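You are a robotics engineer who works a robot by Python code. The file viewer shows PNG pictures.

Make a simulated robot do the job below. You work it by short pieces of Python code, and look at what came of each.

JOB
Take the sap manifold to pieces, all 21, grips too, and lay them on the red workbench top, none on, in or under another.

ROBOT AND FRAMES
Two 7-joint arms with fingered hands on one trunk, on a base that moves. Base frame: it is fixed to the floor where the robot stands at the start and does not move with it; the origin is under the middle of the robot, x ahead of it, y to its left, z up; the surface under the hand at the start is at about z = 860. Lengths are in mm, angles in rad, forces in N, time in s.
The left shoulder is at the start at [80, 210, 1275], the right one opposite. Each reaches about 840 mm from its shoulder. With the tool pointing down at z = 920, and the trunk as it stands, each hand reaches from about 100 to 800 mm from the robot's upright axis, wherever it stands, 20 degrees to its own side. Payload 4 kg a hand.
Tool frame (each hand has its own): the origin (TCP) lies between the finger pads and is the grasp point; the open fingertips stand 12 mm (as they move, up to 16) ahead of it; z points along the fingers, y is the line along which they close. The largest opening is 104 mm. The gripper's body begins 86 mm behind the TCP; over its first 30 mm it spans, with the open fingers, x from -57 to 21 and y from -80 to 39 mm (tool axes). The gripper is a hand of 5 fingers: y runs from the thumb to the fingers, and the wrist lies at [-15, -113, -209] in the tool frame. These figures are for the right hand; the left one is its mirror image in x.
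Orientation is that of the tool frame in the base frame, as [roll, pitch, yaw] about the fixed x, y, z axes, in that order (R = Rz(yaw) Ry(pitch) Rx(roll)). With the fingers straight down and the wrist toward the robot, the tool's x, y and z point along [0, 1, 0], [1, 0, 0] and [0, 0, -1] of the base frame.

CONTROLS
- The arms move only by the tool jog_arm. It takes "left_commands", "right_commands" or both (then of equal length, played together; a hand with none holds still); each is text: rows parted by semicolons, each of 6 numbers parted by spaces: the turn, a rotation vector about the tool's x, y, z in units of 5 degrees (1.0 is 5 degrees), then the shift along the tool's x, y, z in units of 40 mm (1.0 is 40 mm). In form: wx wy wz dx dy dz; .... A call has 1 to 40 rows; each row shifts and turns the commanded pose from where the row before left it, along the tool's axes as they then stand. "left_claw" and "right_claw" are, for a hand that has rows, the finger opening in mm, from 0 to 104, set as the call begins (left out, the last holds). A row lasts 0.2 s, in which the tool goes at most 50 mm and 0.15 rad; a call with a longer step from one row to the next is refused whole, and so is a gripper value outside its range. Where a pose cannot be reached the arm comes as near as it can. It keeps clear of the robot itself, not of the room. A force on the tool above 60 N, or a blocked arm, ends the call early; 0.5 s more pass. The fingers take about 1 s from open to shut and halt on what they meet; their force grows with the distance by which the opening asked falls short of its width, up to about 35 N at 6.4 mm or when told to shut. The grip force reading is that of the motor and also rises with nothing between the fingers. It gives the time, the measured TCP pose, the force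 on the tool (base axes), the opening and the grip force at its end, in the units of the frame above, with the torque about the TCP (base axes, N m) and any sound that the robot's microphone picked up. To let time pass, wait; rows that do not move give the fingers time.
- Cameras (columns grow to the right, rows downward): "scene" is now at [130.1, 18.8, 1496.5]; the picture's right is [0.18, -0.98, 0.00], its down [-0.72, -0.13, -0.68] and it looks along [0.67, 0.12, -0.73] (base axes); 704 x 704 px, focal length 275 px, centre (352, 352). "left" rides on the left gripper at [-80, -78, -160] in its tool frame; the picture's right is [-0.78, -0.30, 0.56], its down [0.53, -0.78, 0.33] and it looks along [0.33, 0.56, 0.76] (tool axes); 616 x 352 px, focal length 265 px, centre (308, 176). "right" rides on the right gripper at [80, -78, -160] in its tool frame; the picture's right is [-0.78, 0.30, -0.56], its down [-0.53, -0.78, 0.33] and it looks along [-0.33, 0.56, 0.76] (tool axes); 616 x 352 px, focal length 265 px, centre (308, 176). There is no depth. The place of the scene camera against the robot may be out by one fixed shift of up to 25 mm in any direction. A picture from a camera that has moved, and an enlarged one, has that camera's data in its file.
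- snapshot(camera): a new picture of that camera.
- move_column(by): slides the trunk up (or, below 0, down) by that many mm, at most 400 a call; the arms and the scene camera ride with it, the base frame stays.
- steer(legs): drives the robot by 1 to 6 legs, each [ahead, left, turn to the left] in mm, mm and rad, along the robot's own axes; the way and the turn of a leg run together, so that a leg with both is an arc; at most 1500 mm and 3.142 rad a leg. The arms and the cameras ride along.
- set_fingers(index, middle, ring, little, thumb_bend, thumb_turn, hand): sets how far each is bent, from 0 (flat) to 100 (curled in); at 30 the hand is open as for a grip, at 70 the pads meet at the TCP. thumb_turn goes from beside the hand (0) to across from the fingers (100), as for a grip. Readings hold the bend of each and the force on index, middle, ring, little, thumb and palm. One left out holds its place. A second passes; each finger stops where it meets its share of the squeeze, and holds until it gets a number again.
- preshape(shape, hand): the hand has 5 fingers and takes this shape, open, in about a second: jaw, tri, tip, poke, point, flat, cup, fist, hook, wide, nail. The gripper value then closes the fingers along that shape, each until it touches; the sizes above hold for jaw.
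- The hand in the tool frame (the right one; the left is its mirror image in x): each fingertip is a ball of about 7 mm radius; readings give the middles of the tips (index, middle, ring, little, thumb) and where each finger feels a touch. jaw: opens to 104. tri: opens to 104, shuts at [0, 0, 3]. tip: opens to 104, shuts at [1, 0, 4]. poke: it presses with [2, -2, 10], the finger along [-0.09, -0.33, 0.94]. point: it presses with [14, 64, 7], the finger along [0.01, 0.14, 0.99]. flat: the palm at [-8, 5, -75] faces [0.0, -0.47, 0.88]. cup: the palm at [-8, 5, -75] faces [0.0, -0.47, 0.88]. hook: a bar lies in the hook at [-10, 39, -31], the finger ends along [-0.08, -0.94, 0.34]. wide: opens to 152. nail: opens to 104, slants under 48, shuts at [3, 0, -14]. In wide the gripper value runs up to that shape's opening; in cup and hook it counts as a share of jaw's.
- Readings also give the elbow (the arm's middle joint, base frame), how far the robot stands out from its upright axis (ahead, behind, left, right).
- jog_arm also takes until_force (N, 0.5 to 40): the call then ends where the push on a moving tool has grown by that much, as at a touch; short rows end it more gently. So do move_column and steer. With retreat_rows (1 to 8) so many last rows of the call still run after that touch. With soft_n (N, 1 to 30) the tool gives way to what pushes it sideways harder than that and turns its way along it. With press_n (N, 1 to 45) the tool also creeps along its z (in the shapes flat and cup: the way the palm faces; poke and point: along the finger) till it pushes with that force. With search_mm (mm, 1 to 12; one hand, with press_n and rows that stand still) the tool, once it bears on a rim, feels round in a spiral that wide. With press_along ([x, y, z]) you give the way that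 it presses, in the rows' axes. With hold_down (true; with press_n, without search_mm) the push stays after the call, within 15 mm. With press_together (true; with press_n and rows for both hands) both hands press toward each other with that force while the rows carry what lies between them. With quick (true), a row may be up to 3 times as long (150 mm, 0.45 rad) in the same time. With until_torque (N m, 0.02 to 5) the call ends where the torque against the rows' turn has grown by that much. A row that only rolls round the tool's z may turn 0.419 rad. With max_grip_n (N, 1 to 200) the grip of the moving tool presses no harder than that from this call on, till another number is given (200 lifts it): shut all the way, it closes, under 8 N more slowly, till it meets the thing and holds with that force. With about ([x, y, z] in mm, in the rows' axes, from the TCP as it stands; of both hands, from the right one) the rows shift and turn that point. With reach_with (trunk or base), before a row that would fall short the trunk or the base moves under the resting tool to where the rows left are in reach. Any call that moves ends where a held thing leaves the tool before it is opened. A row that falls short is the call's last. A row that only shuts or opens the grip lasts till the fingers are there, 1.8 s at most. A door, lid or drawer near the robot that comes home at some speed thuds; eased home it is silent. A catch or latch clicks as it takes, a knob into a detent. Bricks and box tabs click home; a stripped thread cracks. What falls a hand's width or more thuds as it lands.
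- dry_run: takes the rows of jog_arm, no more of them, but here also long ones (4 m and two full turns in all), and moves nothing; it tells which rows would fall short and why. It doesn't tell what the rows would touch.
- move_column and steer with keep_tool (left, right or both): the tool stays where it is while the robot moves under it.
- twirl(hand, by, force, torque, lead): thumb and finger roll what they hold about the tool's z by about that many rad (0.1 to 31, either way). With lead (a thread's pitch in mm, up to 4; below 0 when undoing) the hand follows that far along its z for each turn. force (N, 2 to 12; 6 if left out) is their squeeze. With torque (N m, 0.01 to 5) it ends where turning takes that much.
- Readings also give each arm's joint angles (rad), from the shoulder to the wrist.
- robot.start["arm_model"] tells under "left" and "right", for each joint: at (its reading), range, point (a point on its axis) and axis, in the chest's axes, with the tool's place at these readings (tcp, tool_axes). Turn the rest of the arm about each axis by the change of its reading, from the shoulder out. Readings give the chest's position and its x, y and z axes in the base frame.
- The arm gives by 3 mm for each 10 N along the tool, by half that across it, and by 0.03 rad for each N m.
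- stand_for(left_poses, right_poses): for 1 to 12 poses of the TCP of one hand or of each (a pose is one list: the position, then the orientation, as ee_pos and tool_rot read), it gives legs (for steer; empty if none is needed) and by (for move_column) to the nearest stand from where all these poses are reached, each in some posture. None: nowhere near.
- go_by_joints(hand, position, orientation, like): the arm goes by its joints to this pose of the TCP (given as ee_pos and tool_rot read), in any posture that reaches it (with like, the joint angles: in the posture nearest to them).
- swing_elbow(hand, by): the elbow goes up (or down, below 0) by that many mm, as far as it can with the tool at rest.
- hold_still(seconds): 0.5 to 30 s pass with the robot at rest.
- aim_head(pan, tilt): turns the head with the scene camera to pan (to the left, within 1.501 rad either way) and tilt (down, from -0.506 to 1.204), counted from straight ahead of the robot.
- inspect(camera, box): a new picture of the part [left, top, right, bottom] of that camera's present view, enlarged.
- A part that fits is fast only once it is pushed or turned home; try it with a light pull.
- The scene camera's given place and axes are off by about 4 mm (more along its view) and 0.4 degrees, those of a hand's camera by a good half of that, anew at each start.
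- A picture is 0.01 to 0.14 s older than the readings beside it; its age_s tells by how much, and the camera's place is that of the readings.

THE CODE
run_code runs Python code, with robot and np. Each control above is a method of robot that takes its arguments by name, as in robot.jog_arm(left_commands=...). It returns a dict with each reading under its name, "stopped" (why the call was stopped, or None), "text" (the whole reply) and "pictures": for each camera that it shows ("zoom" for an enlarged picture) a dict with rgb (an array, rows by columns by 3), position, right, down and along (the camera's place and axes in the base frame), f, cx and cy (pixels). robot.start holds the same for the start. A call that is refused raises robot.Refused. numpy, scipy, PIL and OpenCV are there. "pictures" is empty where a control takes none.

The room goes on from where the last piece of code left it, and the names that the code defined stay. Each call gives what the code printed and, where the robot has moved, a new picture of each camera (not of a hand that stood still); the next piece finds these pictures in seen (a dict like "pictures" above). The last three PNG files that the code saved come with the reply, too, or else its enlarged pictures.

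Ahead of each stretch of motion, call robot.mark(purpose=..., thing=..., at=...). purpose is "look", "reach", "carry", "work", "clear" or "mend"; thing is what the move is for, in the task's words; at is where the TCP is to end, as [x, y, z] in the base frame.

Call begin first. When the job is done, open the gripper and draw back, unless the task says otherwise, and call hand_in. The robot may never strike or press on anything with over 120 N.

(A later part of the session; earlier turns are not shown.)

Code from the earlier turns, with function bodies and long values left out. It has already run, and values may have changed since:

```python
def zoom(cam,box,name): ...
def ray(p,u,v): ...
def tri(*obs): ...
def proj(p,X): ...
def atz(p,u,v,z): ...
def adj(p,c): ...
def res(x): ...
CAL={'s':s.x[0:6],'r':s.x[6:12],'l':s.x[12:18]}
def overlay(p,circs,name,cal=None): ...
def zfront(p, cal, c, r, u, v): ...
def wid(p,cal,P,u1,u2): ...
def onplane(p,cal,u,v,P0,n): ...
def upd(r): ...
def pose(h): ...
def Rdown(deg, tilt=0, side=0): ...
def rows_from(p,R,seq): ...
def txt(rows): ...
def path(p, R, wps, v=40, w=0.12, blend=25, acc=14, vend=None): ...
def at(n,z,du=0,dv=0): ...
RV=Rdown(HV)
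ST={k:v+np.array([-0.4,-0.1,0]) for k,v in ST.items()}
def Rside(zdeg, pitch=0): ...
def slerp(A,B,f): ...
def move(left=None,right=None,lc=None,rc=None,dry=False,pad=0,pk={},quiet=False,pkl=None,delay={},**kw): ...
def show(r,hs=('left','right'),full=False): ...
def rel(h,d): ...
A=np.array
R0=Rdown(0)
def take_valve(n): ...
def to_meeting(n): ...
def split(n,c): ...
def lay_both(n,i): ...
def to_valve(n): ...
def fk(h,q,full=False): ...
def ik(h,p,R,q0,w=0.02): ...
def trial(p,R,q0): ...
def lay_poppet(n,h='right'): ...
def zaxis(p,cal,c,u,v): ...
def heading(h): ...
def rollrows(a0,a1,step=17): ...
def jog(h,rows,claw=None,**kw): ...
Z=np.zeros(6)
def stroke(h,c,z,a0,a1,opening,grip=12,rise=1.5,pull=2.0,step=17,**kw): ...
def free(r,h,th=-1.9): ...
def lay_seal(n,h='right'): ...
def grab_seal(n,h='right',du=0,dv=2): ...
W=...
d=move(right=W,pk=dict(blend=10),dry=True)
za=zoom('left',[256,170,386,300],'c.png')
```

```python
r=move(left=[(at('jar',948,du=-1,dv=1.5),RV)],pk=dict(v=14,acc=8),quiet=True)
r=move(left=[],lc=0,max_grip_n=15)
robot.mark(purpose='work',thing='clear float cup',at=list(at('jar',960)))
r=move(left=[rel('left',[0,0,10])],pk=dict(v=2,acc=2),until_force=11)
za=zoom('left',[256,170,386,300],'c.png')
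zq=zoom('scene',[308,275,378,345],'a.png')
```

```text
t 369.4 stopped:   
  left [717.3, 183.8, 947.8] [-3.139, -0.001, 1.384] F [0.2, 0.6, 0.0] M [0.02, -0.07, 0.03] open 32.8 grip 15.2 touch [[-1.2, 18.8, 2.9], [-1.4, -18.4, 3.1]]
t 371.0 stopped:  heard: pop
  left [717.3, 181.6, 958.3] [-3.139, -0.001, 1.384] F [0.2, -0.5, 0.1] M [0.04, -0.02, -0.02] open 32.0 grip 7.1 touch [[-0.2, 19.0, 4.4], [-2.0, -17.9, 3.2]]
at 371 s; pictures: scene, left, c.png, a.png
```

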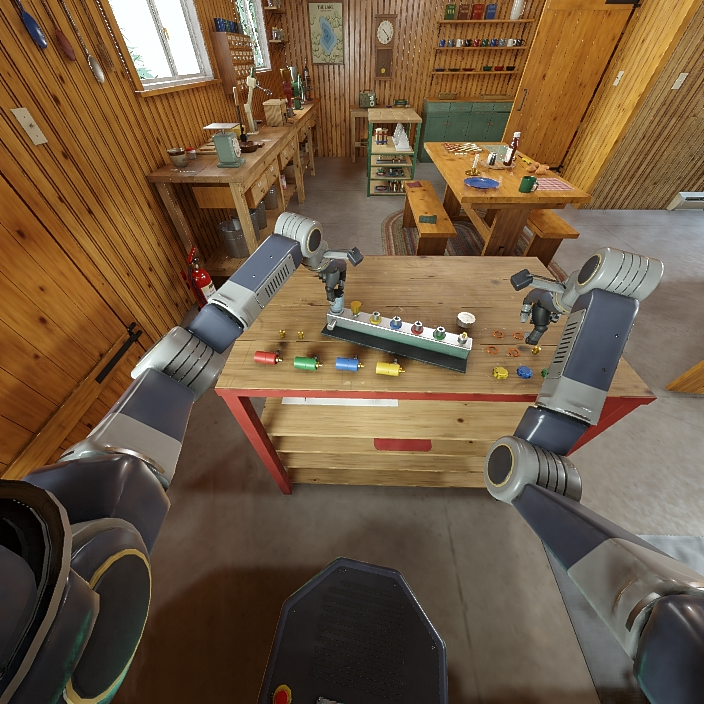

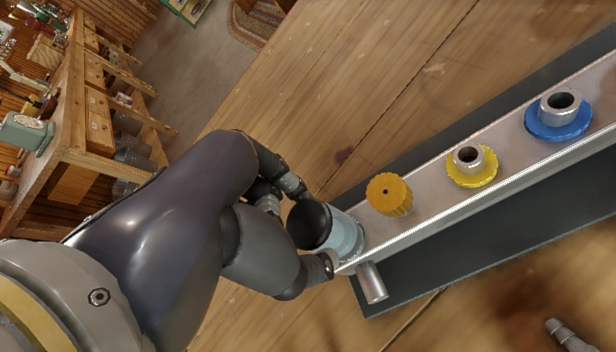

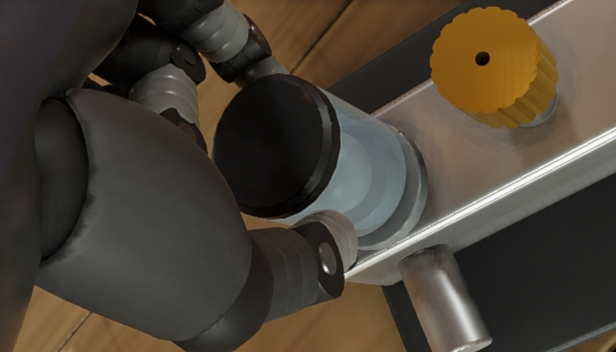

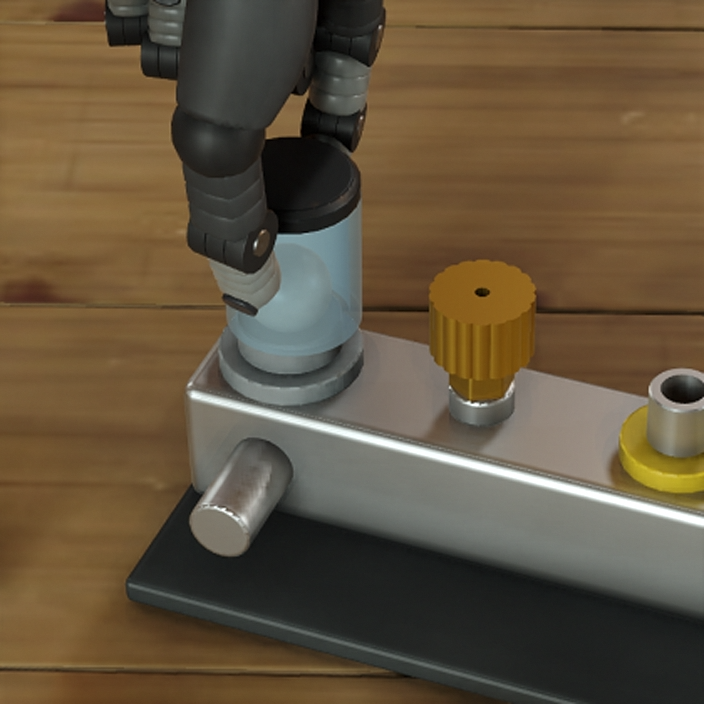

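```python
js=A([722,372.])
robot.mark(purpose='carry',thing='clear float cup',at=[*js,894])
r=move(left=[rel('left',[0,1.5,34])],pk=dict(v=7,acc=4),until_force=5)
zq=zoom('scene',[308,275,378,345],'a.png')
if not r['stopped']:
    r=move(left=[rel('left',[0,0,10]),(at('jar',1000,du=60),RV),(A([*js,960]),R0),(A([*js,901]),R0)],pk=dict(v=32,blend=12))
    if not r['stopped']:r=move(left=[rel('left',[0,0,-12])],pk=dict(v=2.5,acc=3),until_force=2)
za=zoom('left',[256,170,386,300],'c.png')
zq=zoom('scene',[315,285,360,330],'b.png')
```

```text
t 372.8 stopped:   
  left [715.6, 185.3, 992.8] [-3.139, -0.001, 1.384] F [-0.1, 0.2, 0.1] M [0.01, 0.0, -0.01] open 31.9 grip 6.6 touch [[-0.1, 18.8, 4.5], [-1.4, -18.2, 2.4]]
t 375.7 stopped:   
  left [722.3, 372.2, 901.8] [3.14, 0.002, 1.57] F [-0.3, -0.6, -0.1] M [-0.02, -0.02, 0.02] open 31.9 grip 6.8 touch [[-0.2, 18.8, 4.6], [-2.0, -18.4, 2.7]]
t 377.5 stopped: stopped in row 5 (left hand): the force on the tool changed by as much as w  
  left [722.9, 370.9, 891.7] [3.14, 0.004, 1.57] F [0.2, -0.8, 0.2] M [0.01, 0.01, -0.01] open 33.0 grip 8.5 touch [[-0.7, 17.5, 2.8], [-1.3, -17.8, 3.4]]
at 377 s; pictures: scene, left, a.png, c.png, b.png
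```

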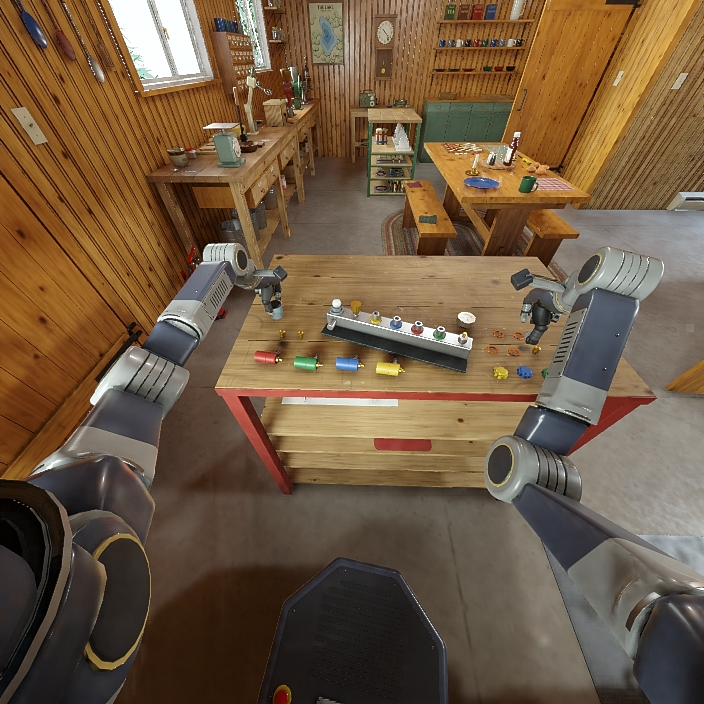

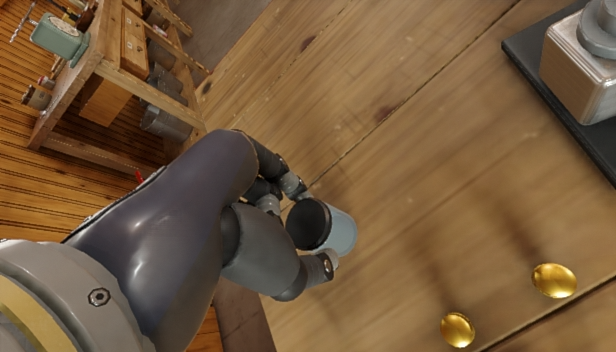

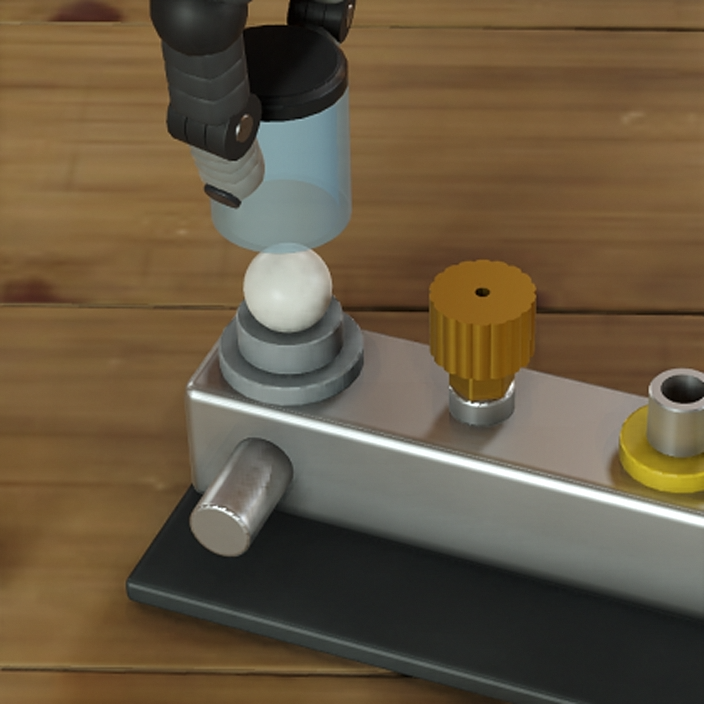

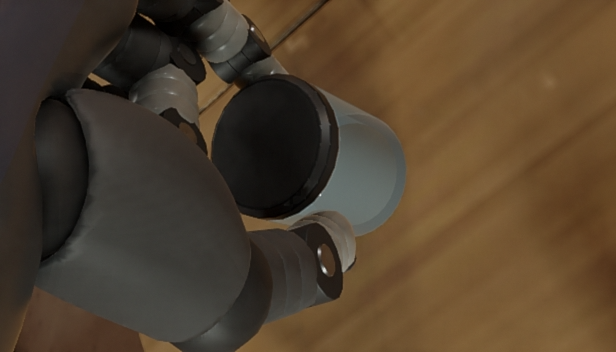

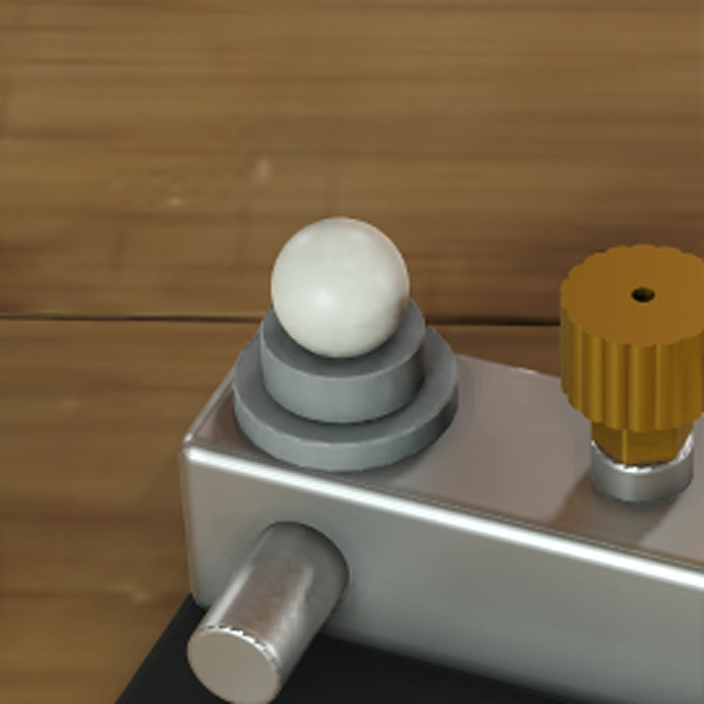

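```python
print(zaxis(zq,CAL['s'],ST['jar'],340,287),wid(zq,CAL['s'],at('jar',934),271,409))
robot.mark(purpose='clear',thing='clear float cup',at=[*js,950])
r=move(left=[],lc=54,quiet=True)
robot.mark(purpose='reach',thing='float ball',at=list(at('jar',937)))
r=move(left=[rel('left',[0,0,55]),(at('jar',985,du=60),RV),(at('jar',978,du=-1,dv=1),RV)],pk=dict(blend=14),quiet=True)
r=upd(robot.preshape(shape='tri',hand='left'))
r=move(left=[(at('jar',955,du=-1,dv=1),RV)],lc=42,pk=dict(v=10,acc=6),pad=1);show(r,['left'],True)
za=zoom('left',[266,180,376,290],'c.png')
print(proj(za,at('jar',934)),proj(za,at('vent',949)))
zs_=robot.inspect(camera='scene',box=[315,285,360,330])['pictures']['zoom']
```

```text
[715.4 184.  935.3] 23.9
t 384.5 stopped:   
  left [717.2, 183.5, 954.3] [3.141, -0.004, 1.387] F [-0.6, 0.9, 0.4] M [0.02, 0.03, 0.03] open 43.2 grip 0.1 touch []
t 384.5 stopped:   
  left [717.2, 183.5, 954.3] [3.141, -0.004, 1.387] F [-0.6, 0.9, 0.4] M [0.02, 0.03, 0.03] open 43.2 grip 0.1 touch []
   tips [[-9.4, 27.9, 3.7], [9.0, 28.0, 2.9], [24.5, -6.9, -55.5], [35.6, -9.1, -61.5], [0.4, -30.8, 3.8]] ff [0.0, 0.0, 0.1, 0.1, 0.0, 0.1] q [0.375, 1.276, -0.953, 0.895, 0.831, -1.183, 0.164] elbow [339.3, 333.4, 1080.6]
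[330.24124902 168.79839795] [510.01763916  31.07647106]
at 385 s; pictures: scene, left, c.png
```

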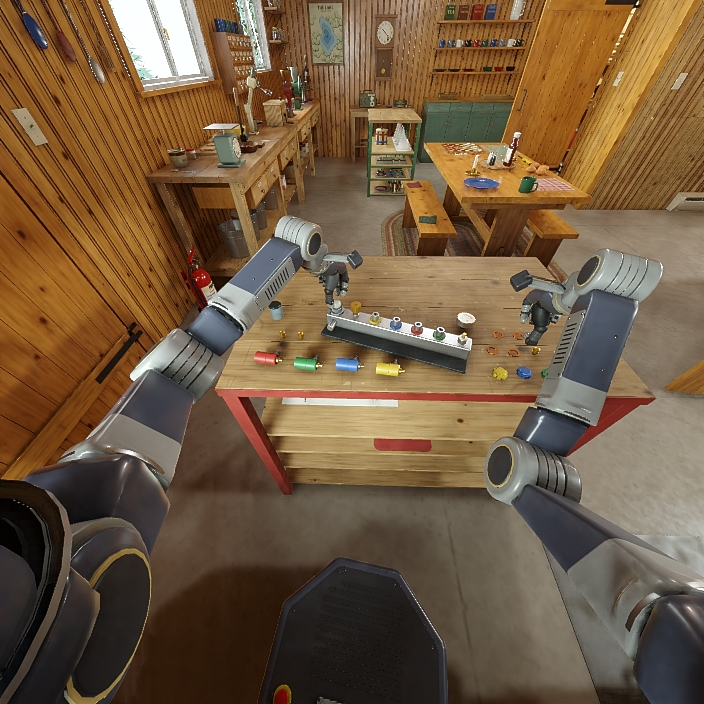

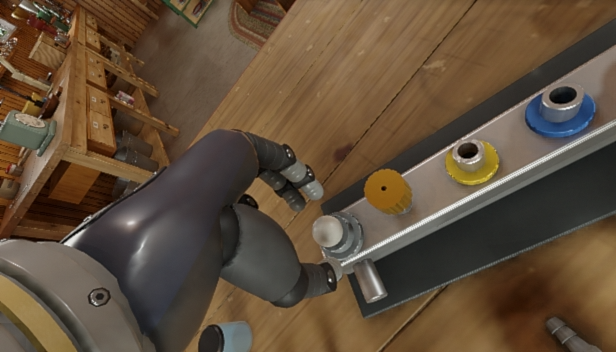

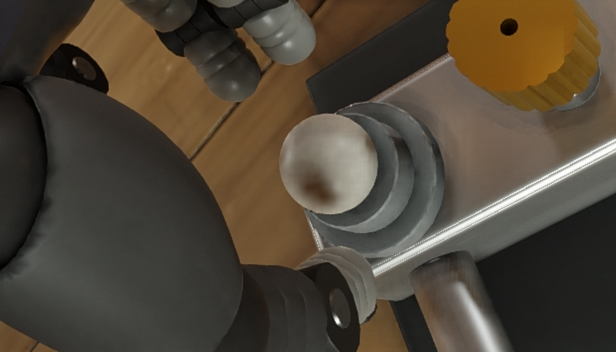

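```python
r=move(left=[(at('jar',938.3,du=-1,dv=0.7),RV)],pk=dict(v=10,acc=6),quiet=True)
r=move(left=[],lc=0,max_grip_n=5)
robot.mark(purpose='carry',thing='float ball',at=[730,285,877])
r=move(left=[rel('left',[0,0,18])],pk=dict(v=5,acc=3),until_force=5)
za=zoom('left',[266,180,376,290],'c.png')
zq=zoom('scene',[310,280,365,335],'b.png')
```

```text
t 387.3 stopped:   
  left [716.6, 182.3, 938.9] [3.139, -0.004, 1.387] F [0.9, 1.0, 1.5] M [0.01, 0.0, 0.0] open 15.2 grip 5.6 touch [[-6.3, 10.2, 3.9], [5.7, 10.0, 3.3], [0.6, -12.6, 2.5]]
t 388.7 stopped:   
  left [715.7, 182.9, 956.3] [3.141, -0.004, 1.387] F [0.2, 0.1, 0.1] M [0.01, 0.0, 0.0] open 14.9 grip 4.6 touch [[-6.4, 9.7, 4.0], [5.7, 10.4, 3.4], [-0.3, -12.4, 3.0]]
at 389 s; pictures: scene, left, c.png, b.png
```

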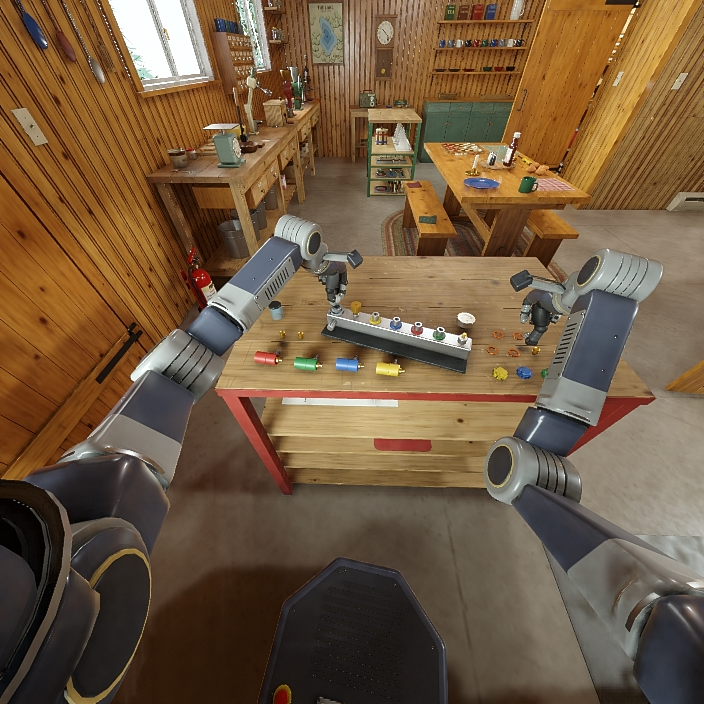

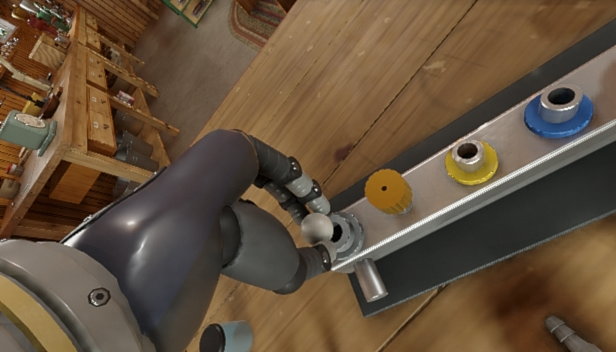

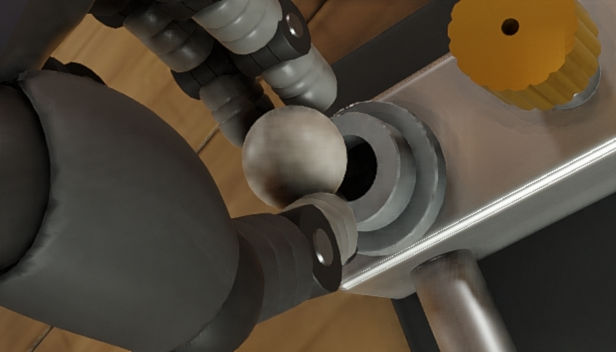

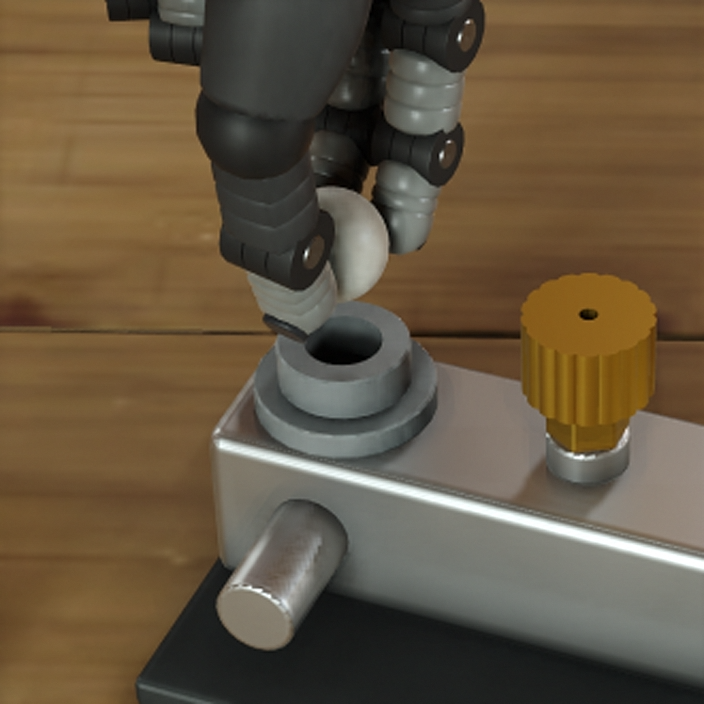

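```python
bs=A([735,280.])
r=move(left=[(at('jar',962,du=40),RV),(A([*bs,935]),R0),(A([*bs,882]),R0)],pk=dict(v=26,acc=9,blend=14))
if not r['stopped']:
    r=move(left=[rel('left',[0,0,-10])],pk=dict(v=2,acc=3),until_force=1.0)
    robot.mark(purpose='clear',thing='float ball',at=[*bs,930])
    r=move(left=[],max_grip_n=1.5,pad=2)
    r=move(left=[],lc=26,pad=2)
    p1=zoom('left',[266,180,376,290],'a.png')
    r=upd(robot.hold_still(seconds=1.0));show(r,['left'],True)
    p2=zoom('left',[266,180,376,290],'b.png')
```

```text
t 390.9 stopped:   
  left [735.4, 280.9, 881.9] [3.139, -0.002, 1.57] F [0.6, -0.8, -0.6] M [-0.01, 0.0, 0.0] open 14.9 grip 5.3 touch [[-7.1, 10.4, 4.6], [6.3, 10.5, 4.7], [0.1, -13.4, 2.8]]
t 392.6 stopped: stopped in row 6 (left hand): the force on the tool changed by as much as w  
  left [735.6, 280.0, 875.0] [3.139, -0.002, 1.57] F [-0.3, 0.5, 0.2] M [-0.01, 0.0, 0.01] open 14.9 grip 5.4 touch [[-5.9, 8.7, 3.7], [6.4, 9.8, 3.3], [-0.4, -13.0, 3.5]]
t 393.7 stopped:   
  left [735.7, 279.9, 875.0] [3.139, 0.0, 1.569] F [1.4, 0.1, 0.4] M [0.0, -0.01, -0.03] open 16.6 grip 1.5 touch [[-6.3, 8.5, 4.5], [5.5, 10.4, 3.5], [0.6, -12.6, 3.5]]
t 395.2 stopped:   
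  left [735.7, 279.9, 875.0] [3.139, 0.0, 1.569] F [-0.1, -0.8, -0.3] M [0.01, -0.01, 0.0] open 24.3 grip 0.1 touch []
t 396.2 stopped:   
  left [735.7, 279.9, 875.0] [3.139, 0.0, 1.569] F [0.4, -0.4, -0.4] M [0.0, 0.01, -0.02] open 24.3 grip 0.0 touch []
   tips [[-9.0, 20.1, 3.7], [8.8, 21.0, 3.7], [25.6, -7.0, -55.9], [35.7, -7.8, -61.8], [-0.6, -21.1, 2.5]] ff [0.0, 0.1, 0.0, 0.0, 0.0, 0.1] q [0.436, 1.194, -0.937, 0.689, 0.773, -0.988, 0.124] elbow [321.2, 340.1, 1053.0]
at 396 s; pictures: scene, left, a.png, b.png
```

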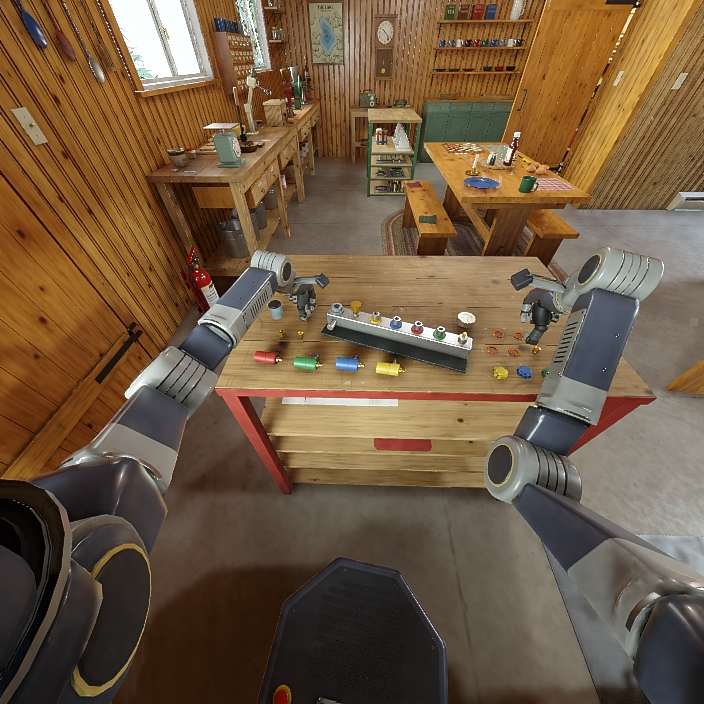

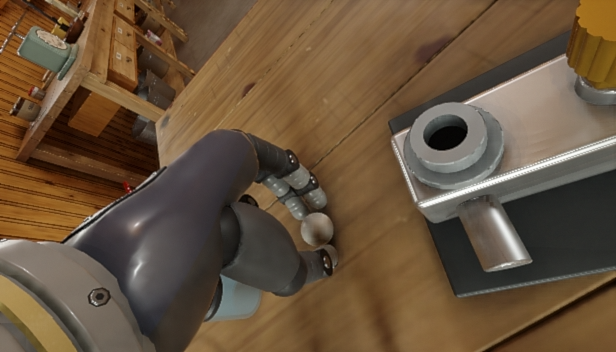

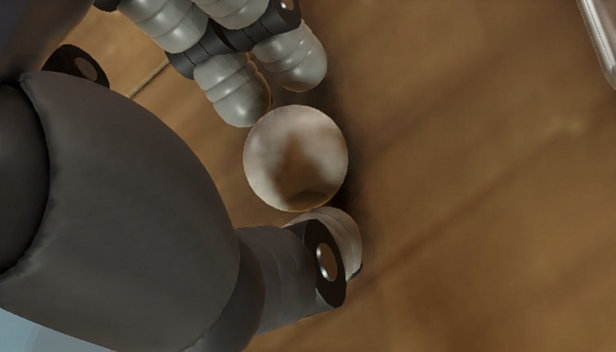

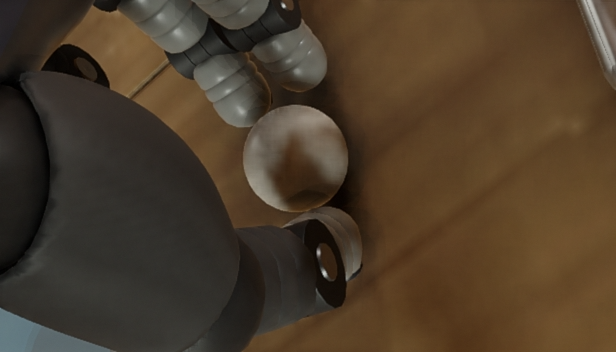

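```python
r=move(left=[],lc=46,quiet=True)
robot.mark(purpose='reach',thing='brass vent cap',at=list(at('vent',943.5)))
RVn=Rdown(-70)
W=[rel('left',[0,0,45]),(at('jar',975,du=45),Rdown(-20)),(at('vent',985,du=-1,dv=1.5),RVn),(at('vent',966,du=-1,dv=1.5),RVn)]
d=move(left=W,pk=dict(blend=12),dry=True)
if 'every row is in reach' in d['text']:
    r=move(left=W,pk=dict(blend=12),quiet=True);show(r,['left'],True)
    za=zoom('left',[266,180,376,290],'c.png');print(proj(za,at('vent',949)))
    print(robot.dry_run(left_commands=txt([A([0,0,0,0,0,0.55])]+rollrows(-70,70)))['text'][:300])
zq=zoom('scene',[270,280,370,350],'b.png')
```

```text
15 every row is in reach
left fingertips at the last pose, as now bent (base frame): [[709.0, 96.0, 962.0], [726.0, 102.0, 961.0], [728.0, 142.0, 1022.0], [738.0, 147.0, 1028.0], [696.0, 156.0, 963.0]]
t 400.8 stopped:   
  left [708.5, 127.0, 965.9] [3.14, -0.001, 0.35] F [0.3, -0.2, 0.2] M [-0.03, 0.05, 0.01] open 42.6 grip 0.1 touch []
   tips [[-9.2, 29.9, 3.7], [9.2, 30.5, 5.0], [25.6, -7.0, -55.9], [35.7, -7.8, -61.8], [0.0, -30.7, 2.9]] ff [0.1, 0.0, 0.1, 0.1, 0.0, 0.0] q [0.065, 1.553, -0.66, 0.051, 1.281, -1.395, -1.302] elbow [379.1, 239.3, 1154.0]
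[334.77140866 162.72474846]
every row is in reach
left fingertips at the last pose, as now bent (base frame): [[726.0, 152.0, 940.0], [709.0, 159.0, 939.0], [681.0, 129.0, 1000.0], [671.0, 132.0, 1006.0], [697.0, 98.0, 941.0]]
at 401 s; pictures: scene, left, c.png, b.png
```

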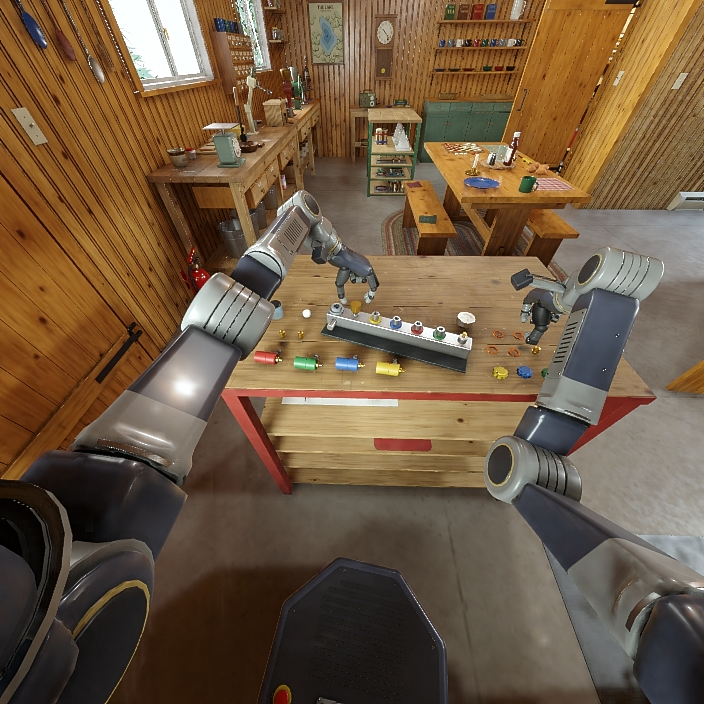

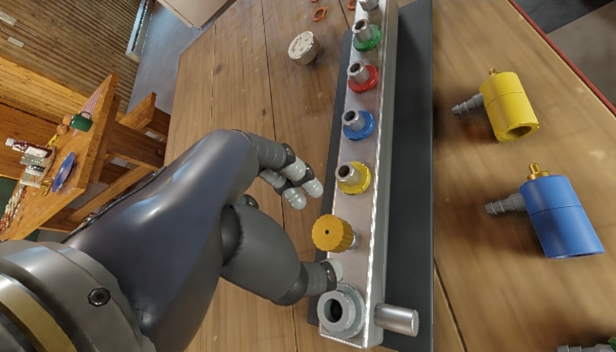

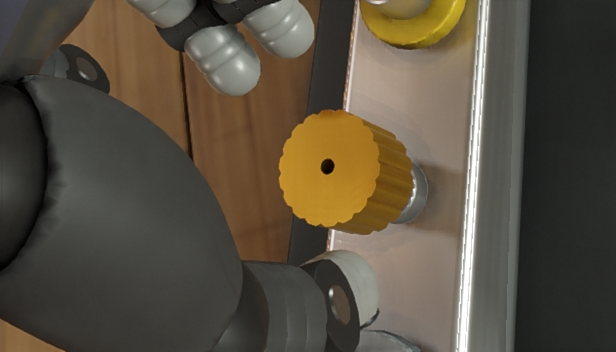

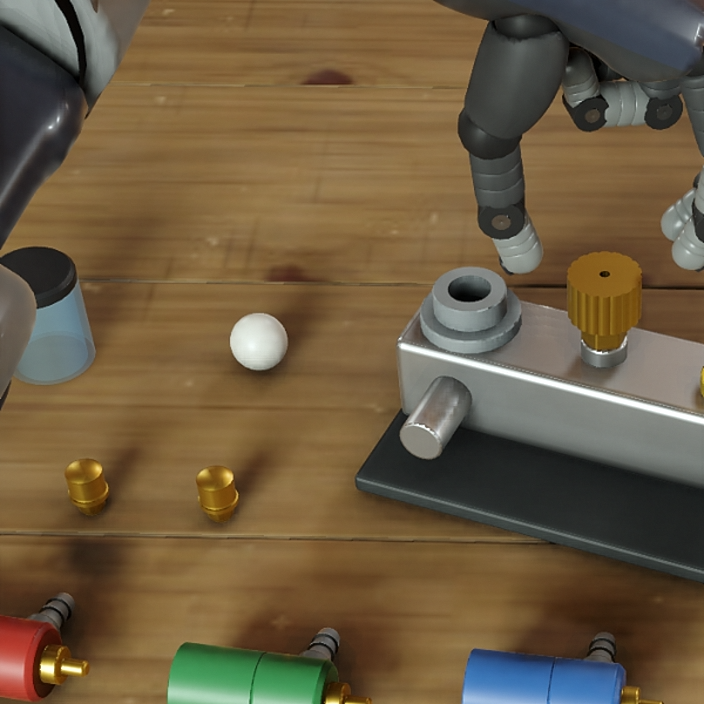

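```python
print(atz(za,327.5,166,949),at('vent',949))
VC=A([705.8,128.2,0]);vz=943.5
r=move(left=[(A([VC[0],VC[1],vz]),Rdown(-55))],pk=dict(v=12,acc=8,w=0.1),quiet=True)
r=move(left=[],lc=0,max_grip_n=28)
robot.mark(purpose='work',thing='brass vent cap',at=[VC[0],VC[1],vz+6])
r=jog('left',[A([0,0,-0.8,0,0,0])]*4+[A([0,0,-1.5,0,0,0])]*4+[Z,Z],until_torque=0.6);show(r,['left'],True)
za=zoom('left',[266,180,376,290],'c.png')
zq=zoom('scene',[325,275,385,335],'b.png')
```

```text
[707.1 129.7 949. ] [705.08486472 129.19206758 949.        ]
t 403.3 stopped:   
  left [705.1, 127.3, 942.6] [-3.137, 0.001, 0.609] F [-0.6, 1.1, -0.3] M [-0.01, 0.01, 0.05] open 16.9 grip 28.3 touch [[-7.0, 10.8, 4.1], [7.0, 12.3, 4.0], [1.1, -14.5, 3.3]]
t 406.2 stopped:   
  left [705.6, 131.6, 943.1] [-3.141, -0.009, 1.423] F [-3.6, 4.2, 0.3] M [0.11, -0.08, 0.03] open 12.9 grip 27.6 touch [[-9.5, 14.6, 4.8], [8.2, 10.1, 7.6], [-2.9, -11.1, 3.0]]
   tips [[-10.8, 16.9, 4.4], [10.6, 12.0, 3.6], [26.0, -3.7, -66.3], [37.0, -5.3, -71.3], [-3.6, -16.0, 2.7]] ff [22.1, 25.8, 0.0, 0.0, 27.7, 0.0] q [0.286, 1.243, -0.956, 0.951, 0.716, -1.218, 0.328] elbow [344.3, 305.4, 1065.0]
at 406 s; pictures: scene, left, c.png, b.png
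```

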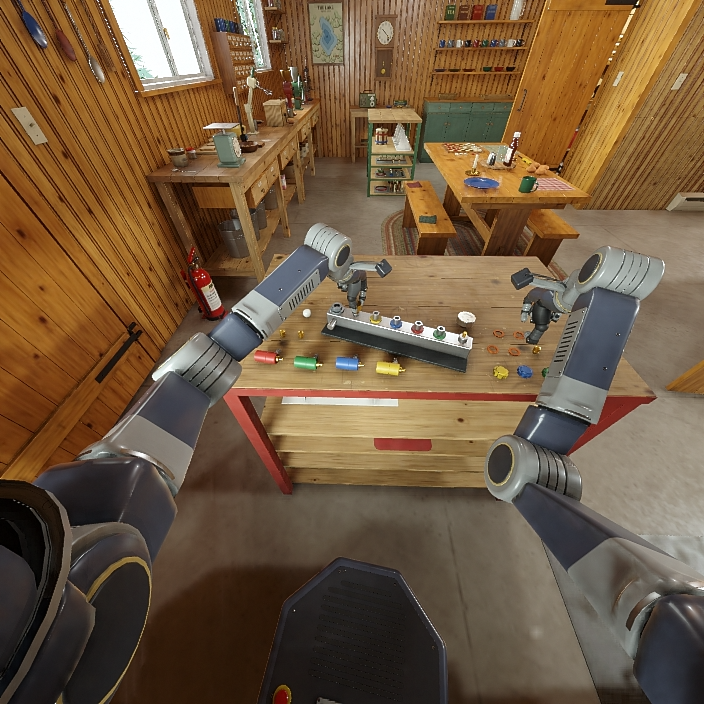

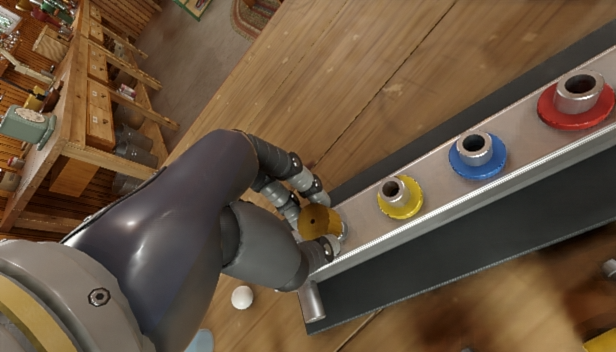

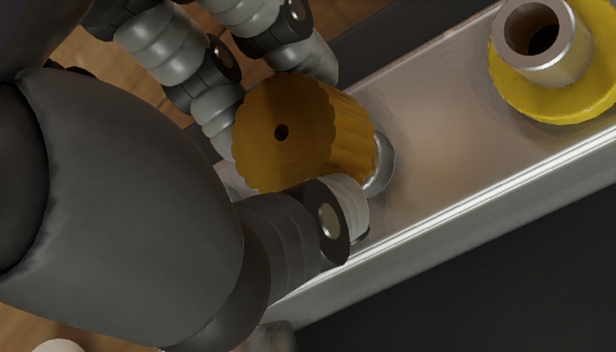

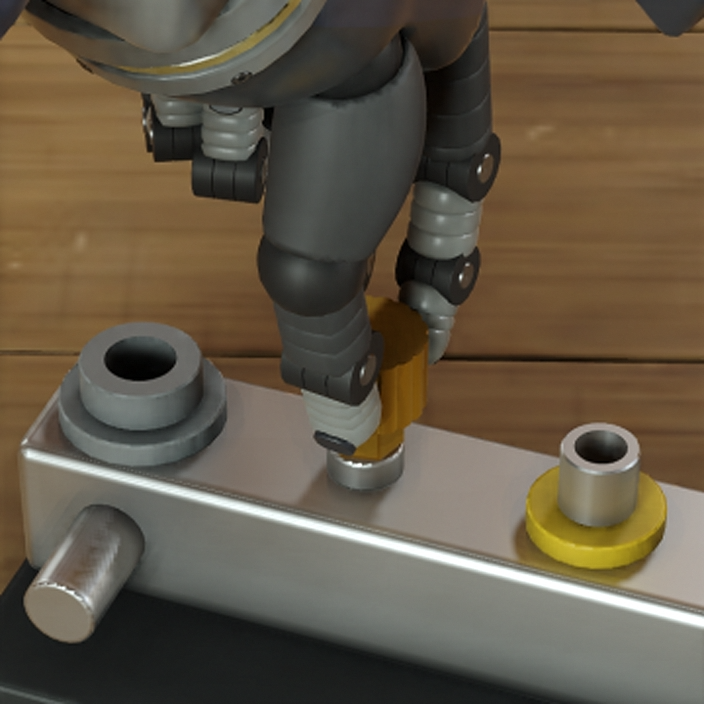

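```python
print(atz(za,281,132,949.3),atz(adj(zq,CAL['s']),139,358,925),atz(adj(zq,CAL['s']),601,444,933),at('jar',925),at('yellow',933))
```

```text
[705.1 127.  949.3] [717.6 184.9 925. ] [695.5  74.4 933. ] [715.37729708 184.23810137 925.        ] [694.79243236  74.14603379 933.        ]
at 406 s; pictures: none, as the robot has not moved
```

```python
VC=A([705.8,128.2,0])
r=jog('left',[Z]+rollrows(heading('left'),70,14)+[A([0,0,0,0,0,-3/40]),Z,Z],max_grip_n=10);show(r,['left']);print(r['left_mean force'])
n=0
while not r['stopped'] and not free(r,'left') and n<3:
    vz+=0.6;n+=1
    r=stroke('left',VC,vz,-55,70,42,grip=10,rise=0.7,pull=3.2)
zq=zoom('scene',[325,275,385,335],'b.png')
za=zoom('left',[266,180,376,290],'c.png')
```

```text
t 408.6 stopped:   
  left [707.1, 126.9, 943.9] [3.138, -0.004, 2.789] F [-0.8, -0.3, -4.1] M [-0.01, 0.03, -0.01] open 16.0 grip 10.0 touch [[-6.9, 13.2, 4.1], [6.1, 13.1, 6.3], [1.6, -11.8, 3.0]]
[-0.89, -0.41, -3.86]
t 413.2 stopped:   
  left [705.5, 126.9, 945.5] [-3.139, 0.004, 0.613] F [1.4, -1.0, -0.7] M [-0.06, 0.0, -0.01] open 21.3 grip 10.2 touch [[-6.8, 12.5, 3.4], [5.8, 13.4, 4.0], [-1.7, -12.8, 2.0]]
t 416.1 stopped:   
  left [706.7, 127.0, 945.3] [3.137, -0.003, 2.795] F [0.6, 1.0, -3.9] M [-0.03, 0.03, -0.04] open 19.0 grip 9.6 touch [[-8.3, 11.8, 4.2], [6.1, 11.0, 4.3], [-1.4, -13.2, 3.0]]
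   mean F [1.39, -0.26, -3.21]
t 421.2 stopped:   
  left [705.5, 127.9, 945.3] [3.141, 0.002, 0.611] F [2.1, -2.2, 0.2] M [-0.04, -0.05, -0.03] open 19.1 grip 9.5 touch [[-7.2, 11.1, 4.1], [7.5, 11.8, 5.0], [1.8, -13.7, 2.0]]
t 424.0 stopped:   
  left [707.7, 127.0, 945.3] [3.14, 0.001, 2.793] F [5.0, -0.2, -3.5] M [0.02, -0.02, -0.03] open 17.5 grip 9.7 touch [[-7.7, 11.1, 4.3], [7.3, 11.1, 5.4], [1.0, -14.2, 3.5]]
   mean F [4.72, -1.43, -3.01]
t 428.0 stopped:   
  left [705.4, 127.7, 944.4] [-3.141, -0.002, 0.613] F [-0.7, -1.6, 0.1] M [0.02, 0.01, 0.03] open 19.1 grip 10.0 touch [[-5.1, 12.4, 3.5], [7.1, 13.4, 3.2], [1.5, -12.7, 2.9]]
t 430.9 stopped:   
  left [707.4, 126.6, 944.7] [3.14, 0.002, 2.794] F [3.1, -3.0, -3.4] M [-0.02, -0.06, -0.05] open 17.0 grip 10.1 touch [[-5.8, 11.7, 5.5], [6.1, 11.8, 3.8], [1.5, -12.9, 3.0]]
   mean F [3.11, -2.81, -3.25]
at 431 s; pictures: scene, left, b.png, c.png
```

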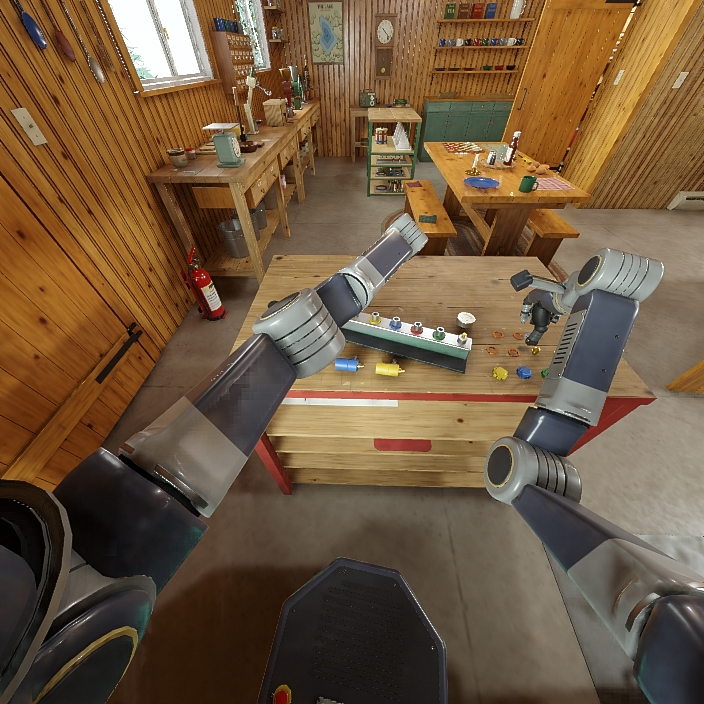

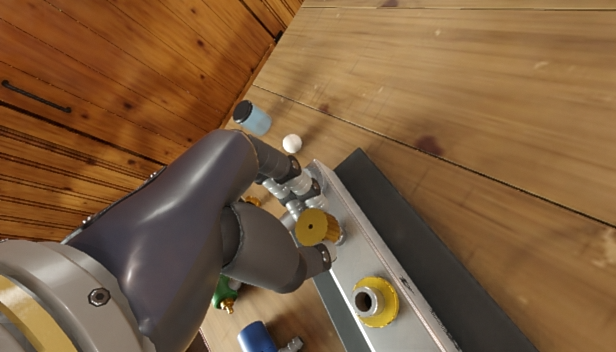

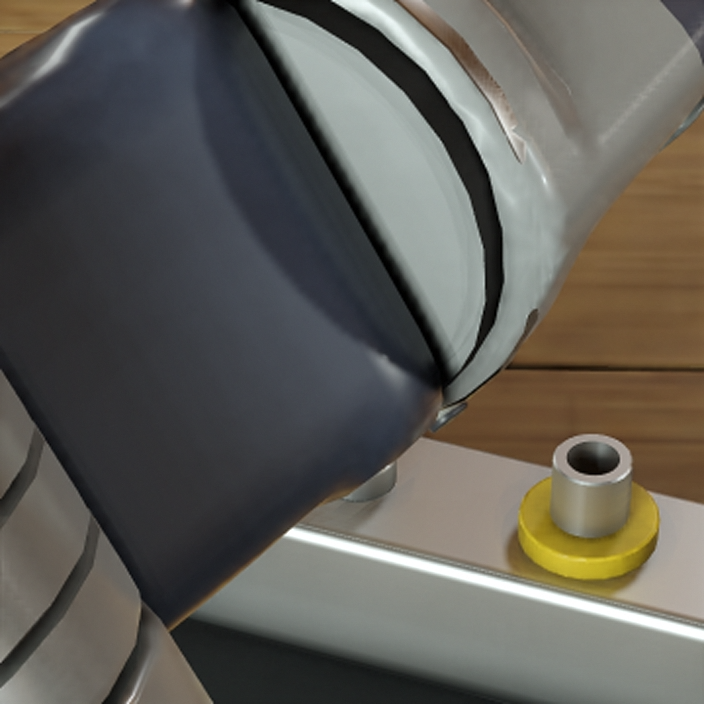

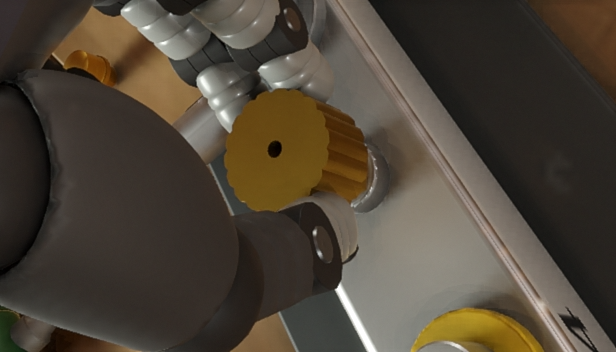

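```python
print(zaxis(za,None,VC,275,149))
VC=A([706.0,127.6,0]);n=0
while not r['stopped'] and not free(r,'left') and n<5:
    vz+=0.6;n+=1
    r=stroke('left',VC,vz,-55,70,42,grip=10,rise=0.7,pull=3.2)
za=zoom('left',[266,180,376,290],'c.png')
```

```text
[706.4 128.5 943.5]
t 435.2 stopped:   
  left [706.0, 127.4, 944.9] [-3.141, -0.003, 0.607] F [1.9, -2.4, 0.4] M [0.0, -0.01, -0.02] open 20.9 grip 9.6 touch [[-6.4, 10.9, 3.5], [6.9, 12.5, 3.8], [-0.2, -12.3, 3.8]]
t 438.0 stopped:   
  left [706.9, 127.7, 946.7] [-3.141, -0.004, 2.793] F [3.5, 0.5, -3.5] M [0.01, -0.02, -0.04] open 18.4 grip 9.9 touch [[-6.0, 11.5, 5.1], [5.3, 12.9, 4.2], [0.5, -12.8, 3.0]]
   mean F [3.28, -0.12, -3.06]
t 442.8 stopped:   
  left [706.2, 127.2, 945.5] [-3.14, -0.005, 0.606] F [-0.2, 0.3, -0.6] M [-0.01, 0.0, -0.01] open 20.7 grip 6.9 touch [[-6.5, 12.7, 4.5], [5.5, 13.1, 3.5], [-1.1, -13.1, 3.5]]
t 445.9 stopped:   
  left [707.1, 127.0, 947.3] [-3.14, -0.002, 2.787] F [-1.3, 1.7, -7.4] M [0.02, 0.02, -0.06] open 19.6 grip 10.3 touch [[-7.1, 11.9, 4.5], [5.6, 13.0, 4.7], [-1.4, -13.0, 2.3]]
   mean F [0.32, 1.64, -5.48]
t 450.6 stopped:   
  left [705.9, 127.9, 946.7] [-3.139, 0.002, 0.604] F [-1.2, -1.9, 0.3] M [-0.02, 0.03, -0.02] open 21.1 grip 7.0 touch [[-7.1, 11.4, 3.8], [6.8, 12.0, 4.3], [1.2, -14.7, 4.1]]
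t 453.6 stopped:   
  left [708.6, 127.1, 948.3] [3.138, 0.002, 2.79] F [4.3, -0.5, -3.2] M [0.04, -0.02, 0.01] open 18.2 grip 9.5 touch [[-7.4, 11.0, 3.6], [6.6, 10.6, 4.5], [0.8, -13.9, 1.5]]
   mean F [4.57, -0.1, -2.98]
t 457.7 stopped:   
  left [706.9, 126.7, 948.2] [3.142, 0.003, 0.608] F [0.4, -1.0, -0.5] M [-0.02, -0.04, -0.03] open 20.9 grip 7.1 touch [[-6.3, 11.3, 4.2], [7.8, 12.3, 4.0], [1.1, -13.3, 2.4]]
t 460.5 stopped:   
  left [708.1, 127.1, 947.7] [3.136, 0.002, 2.793] F [2.9, 0.7, -3.9] M [-0.01, 0.0, -0.01] open 17.9 grip 10.3 touch [[-6.8, 10.4, 3.8], [8.4, 11.3, 3.6], [0.1, -13.0, 2.8]]
   mean F [3.15, 0.19, -2.67]
t 464.8 stopped:   
  left [707.5, 126.1, 948.1] [3.14, -0.002, 0.603] F [-0.3, 0.1, 0.9] M [0.0, 0.0, -0.01] open 20.2 grip 6.9 touch [[-4.5, 12.6, 4.0], [7.2, 11.4, 4.0], [-0.1, -13.5, 3.0]]
t 468.0 stopped:   
  left [707.4, 126.8, 950.6] [3.14, -0.003, 2.787] F [1.0, 0.2, -0.7] M [-0.01, -0.02, 0.0] open 18.0 grip 9.6 touch [[-6.3, 11.6, 3.6], [6.2, 13.2, 4.6], [0.1, -12.5, 2.6]]
   mean F [0.5, 0.7, -0.95]
at 468 s; pictures: scene, left, c.png
```

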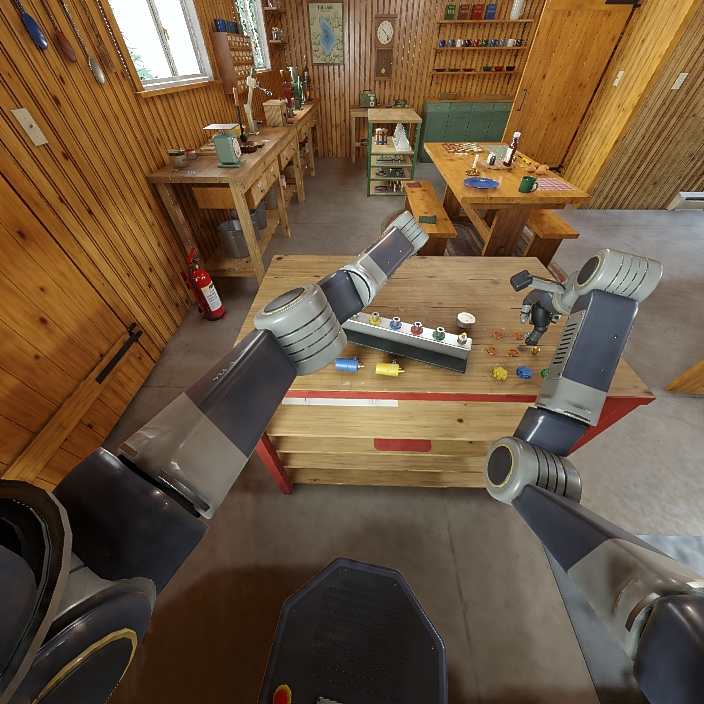

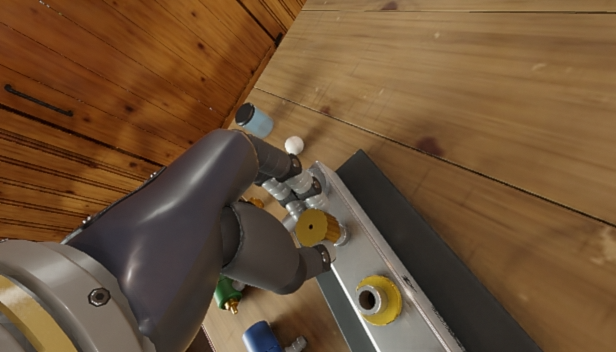

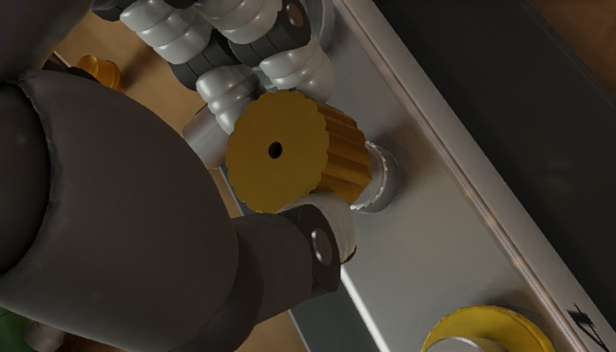

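```python
vs=A([628,378.])
robot.mark(purpose='carry',thing='brass vent cap',at=[*vs,887])
r=move(left=[rel('left',[0,0,22])],pk=dict(v=5,acc=4),until_force=4)
zoom('left',[266,180,376,290],'c.png')
if not r['stopped']:
    r=move(left=[rel('left',[0,0,10]),(A([660,290,975.]),Rdown(20)),(A([*vs,950]),Rdown(10)),(A([*vs,895]),Rdown(10))],pk=dict(v=34,blend=12))
    if not r['stopped']:r=move(left=[rel('left',[0,0,-14])],pk=dict(v=2.5,acc=3),until_force=2)
zoom('left',[266,180,376,290],'a.png')
zq=zoom('scene',[315,285,385,355],'b.png')
```

```text
t 469.7 stopped:   
  left [705.8, 126.6, 973.3] [3.14, -0.003, 2.787] F [0.7, 0.2, -0.5] M [0.01, 0.01, -0.03] open 18.0 grip 10.2 touch [[-6.0, 11.4, 3.7], [5.6, 13.1, 4.8], [-0.4, -12.7, 3.3]]
t 473.6 stopped:   
  left [629.4, 378.9, 896.1] [-3.141, -0.005, 1.735] F [-0.4, 0.0, 0.2] M [0.02, 0.04, -0.03] open 18.8 grip 9.9 touch [[-5.1, 12.9, 3.3], [5.2, 12.9, 3.5], [0.9, -13.0, 2.8]]
t 475.3 stopped: stopped in row 6 (left hand): the force on the tool changed by as much as w  
  left [629.5, 378.2, 886.9] [-3.139, -0.005, 1.737] F [-0.5, 0.4, 0.4] M [0.02, 0.05, 0.0] open 18.6 grip 9.8 touch [[-4.4, 12.3, 3.9], [6.0, 13.2, 4.4], [-0.2, -13.3, 3.1]]
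at 475 s; pictures: scene, left, c.png, a.png, b.png
```

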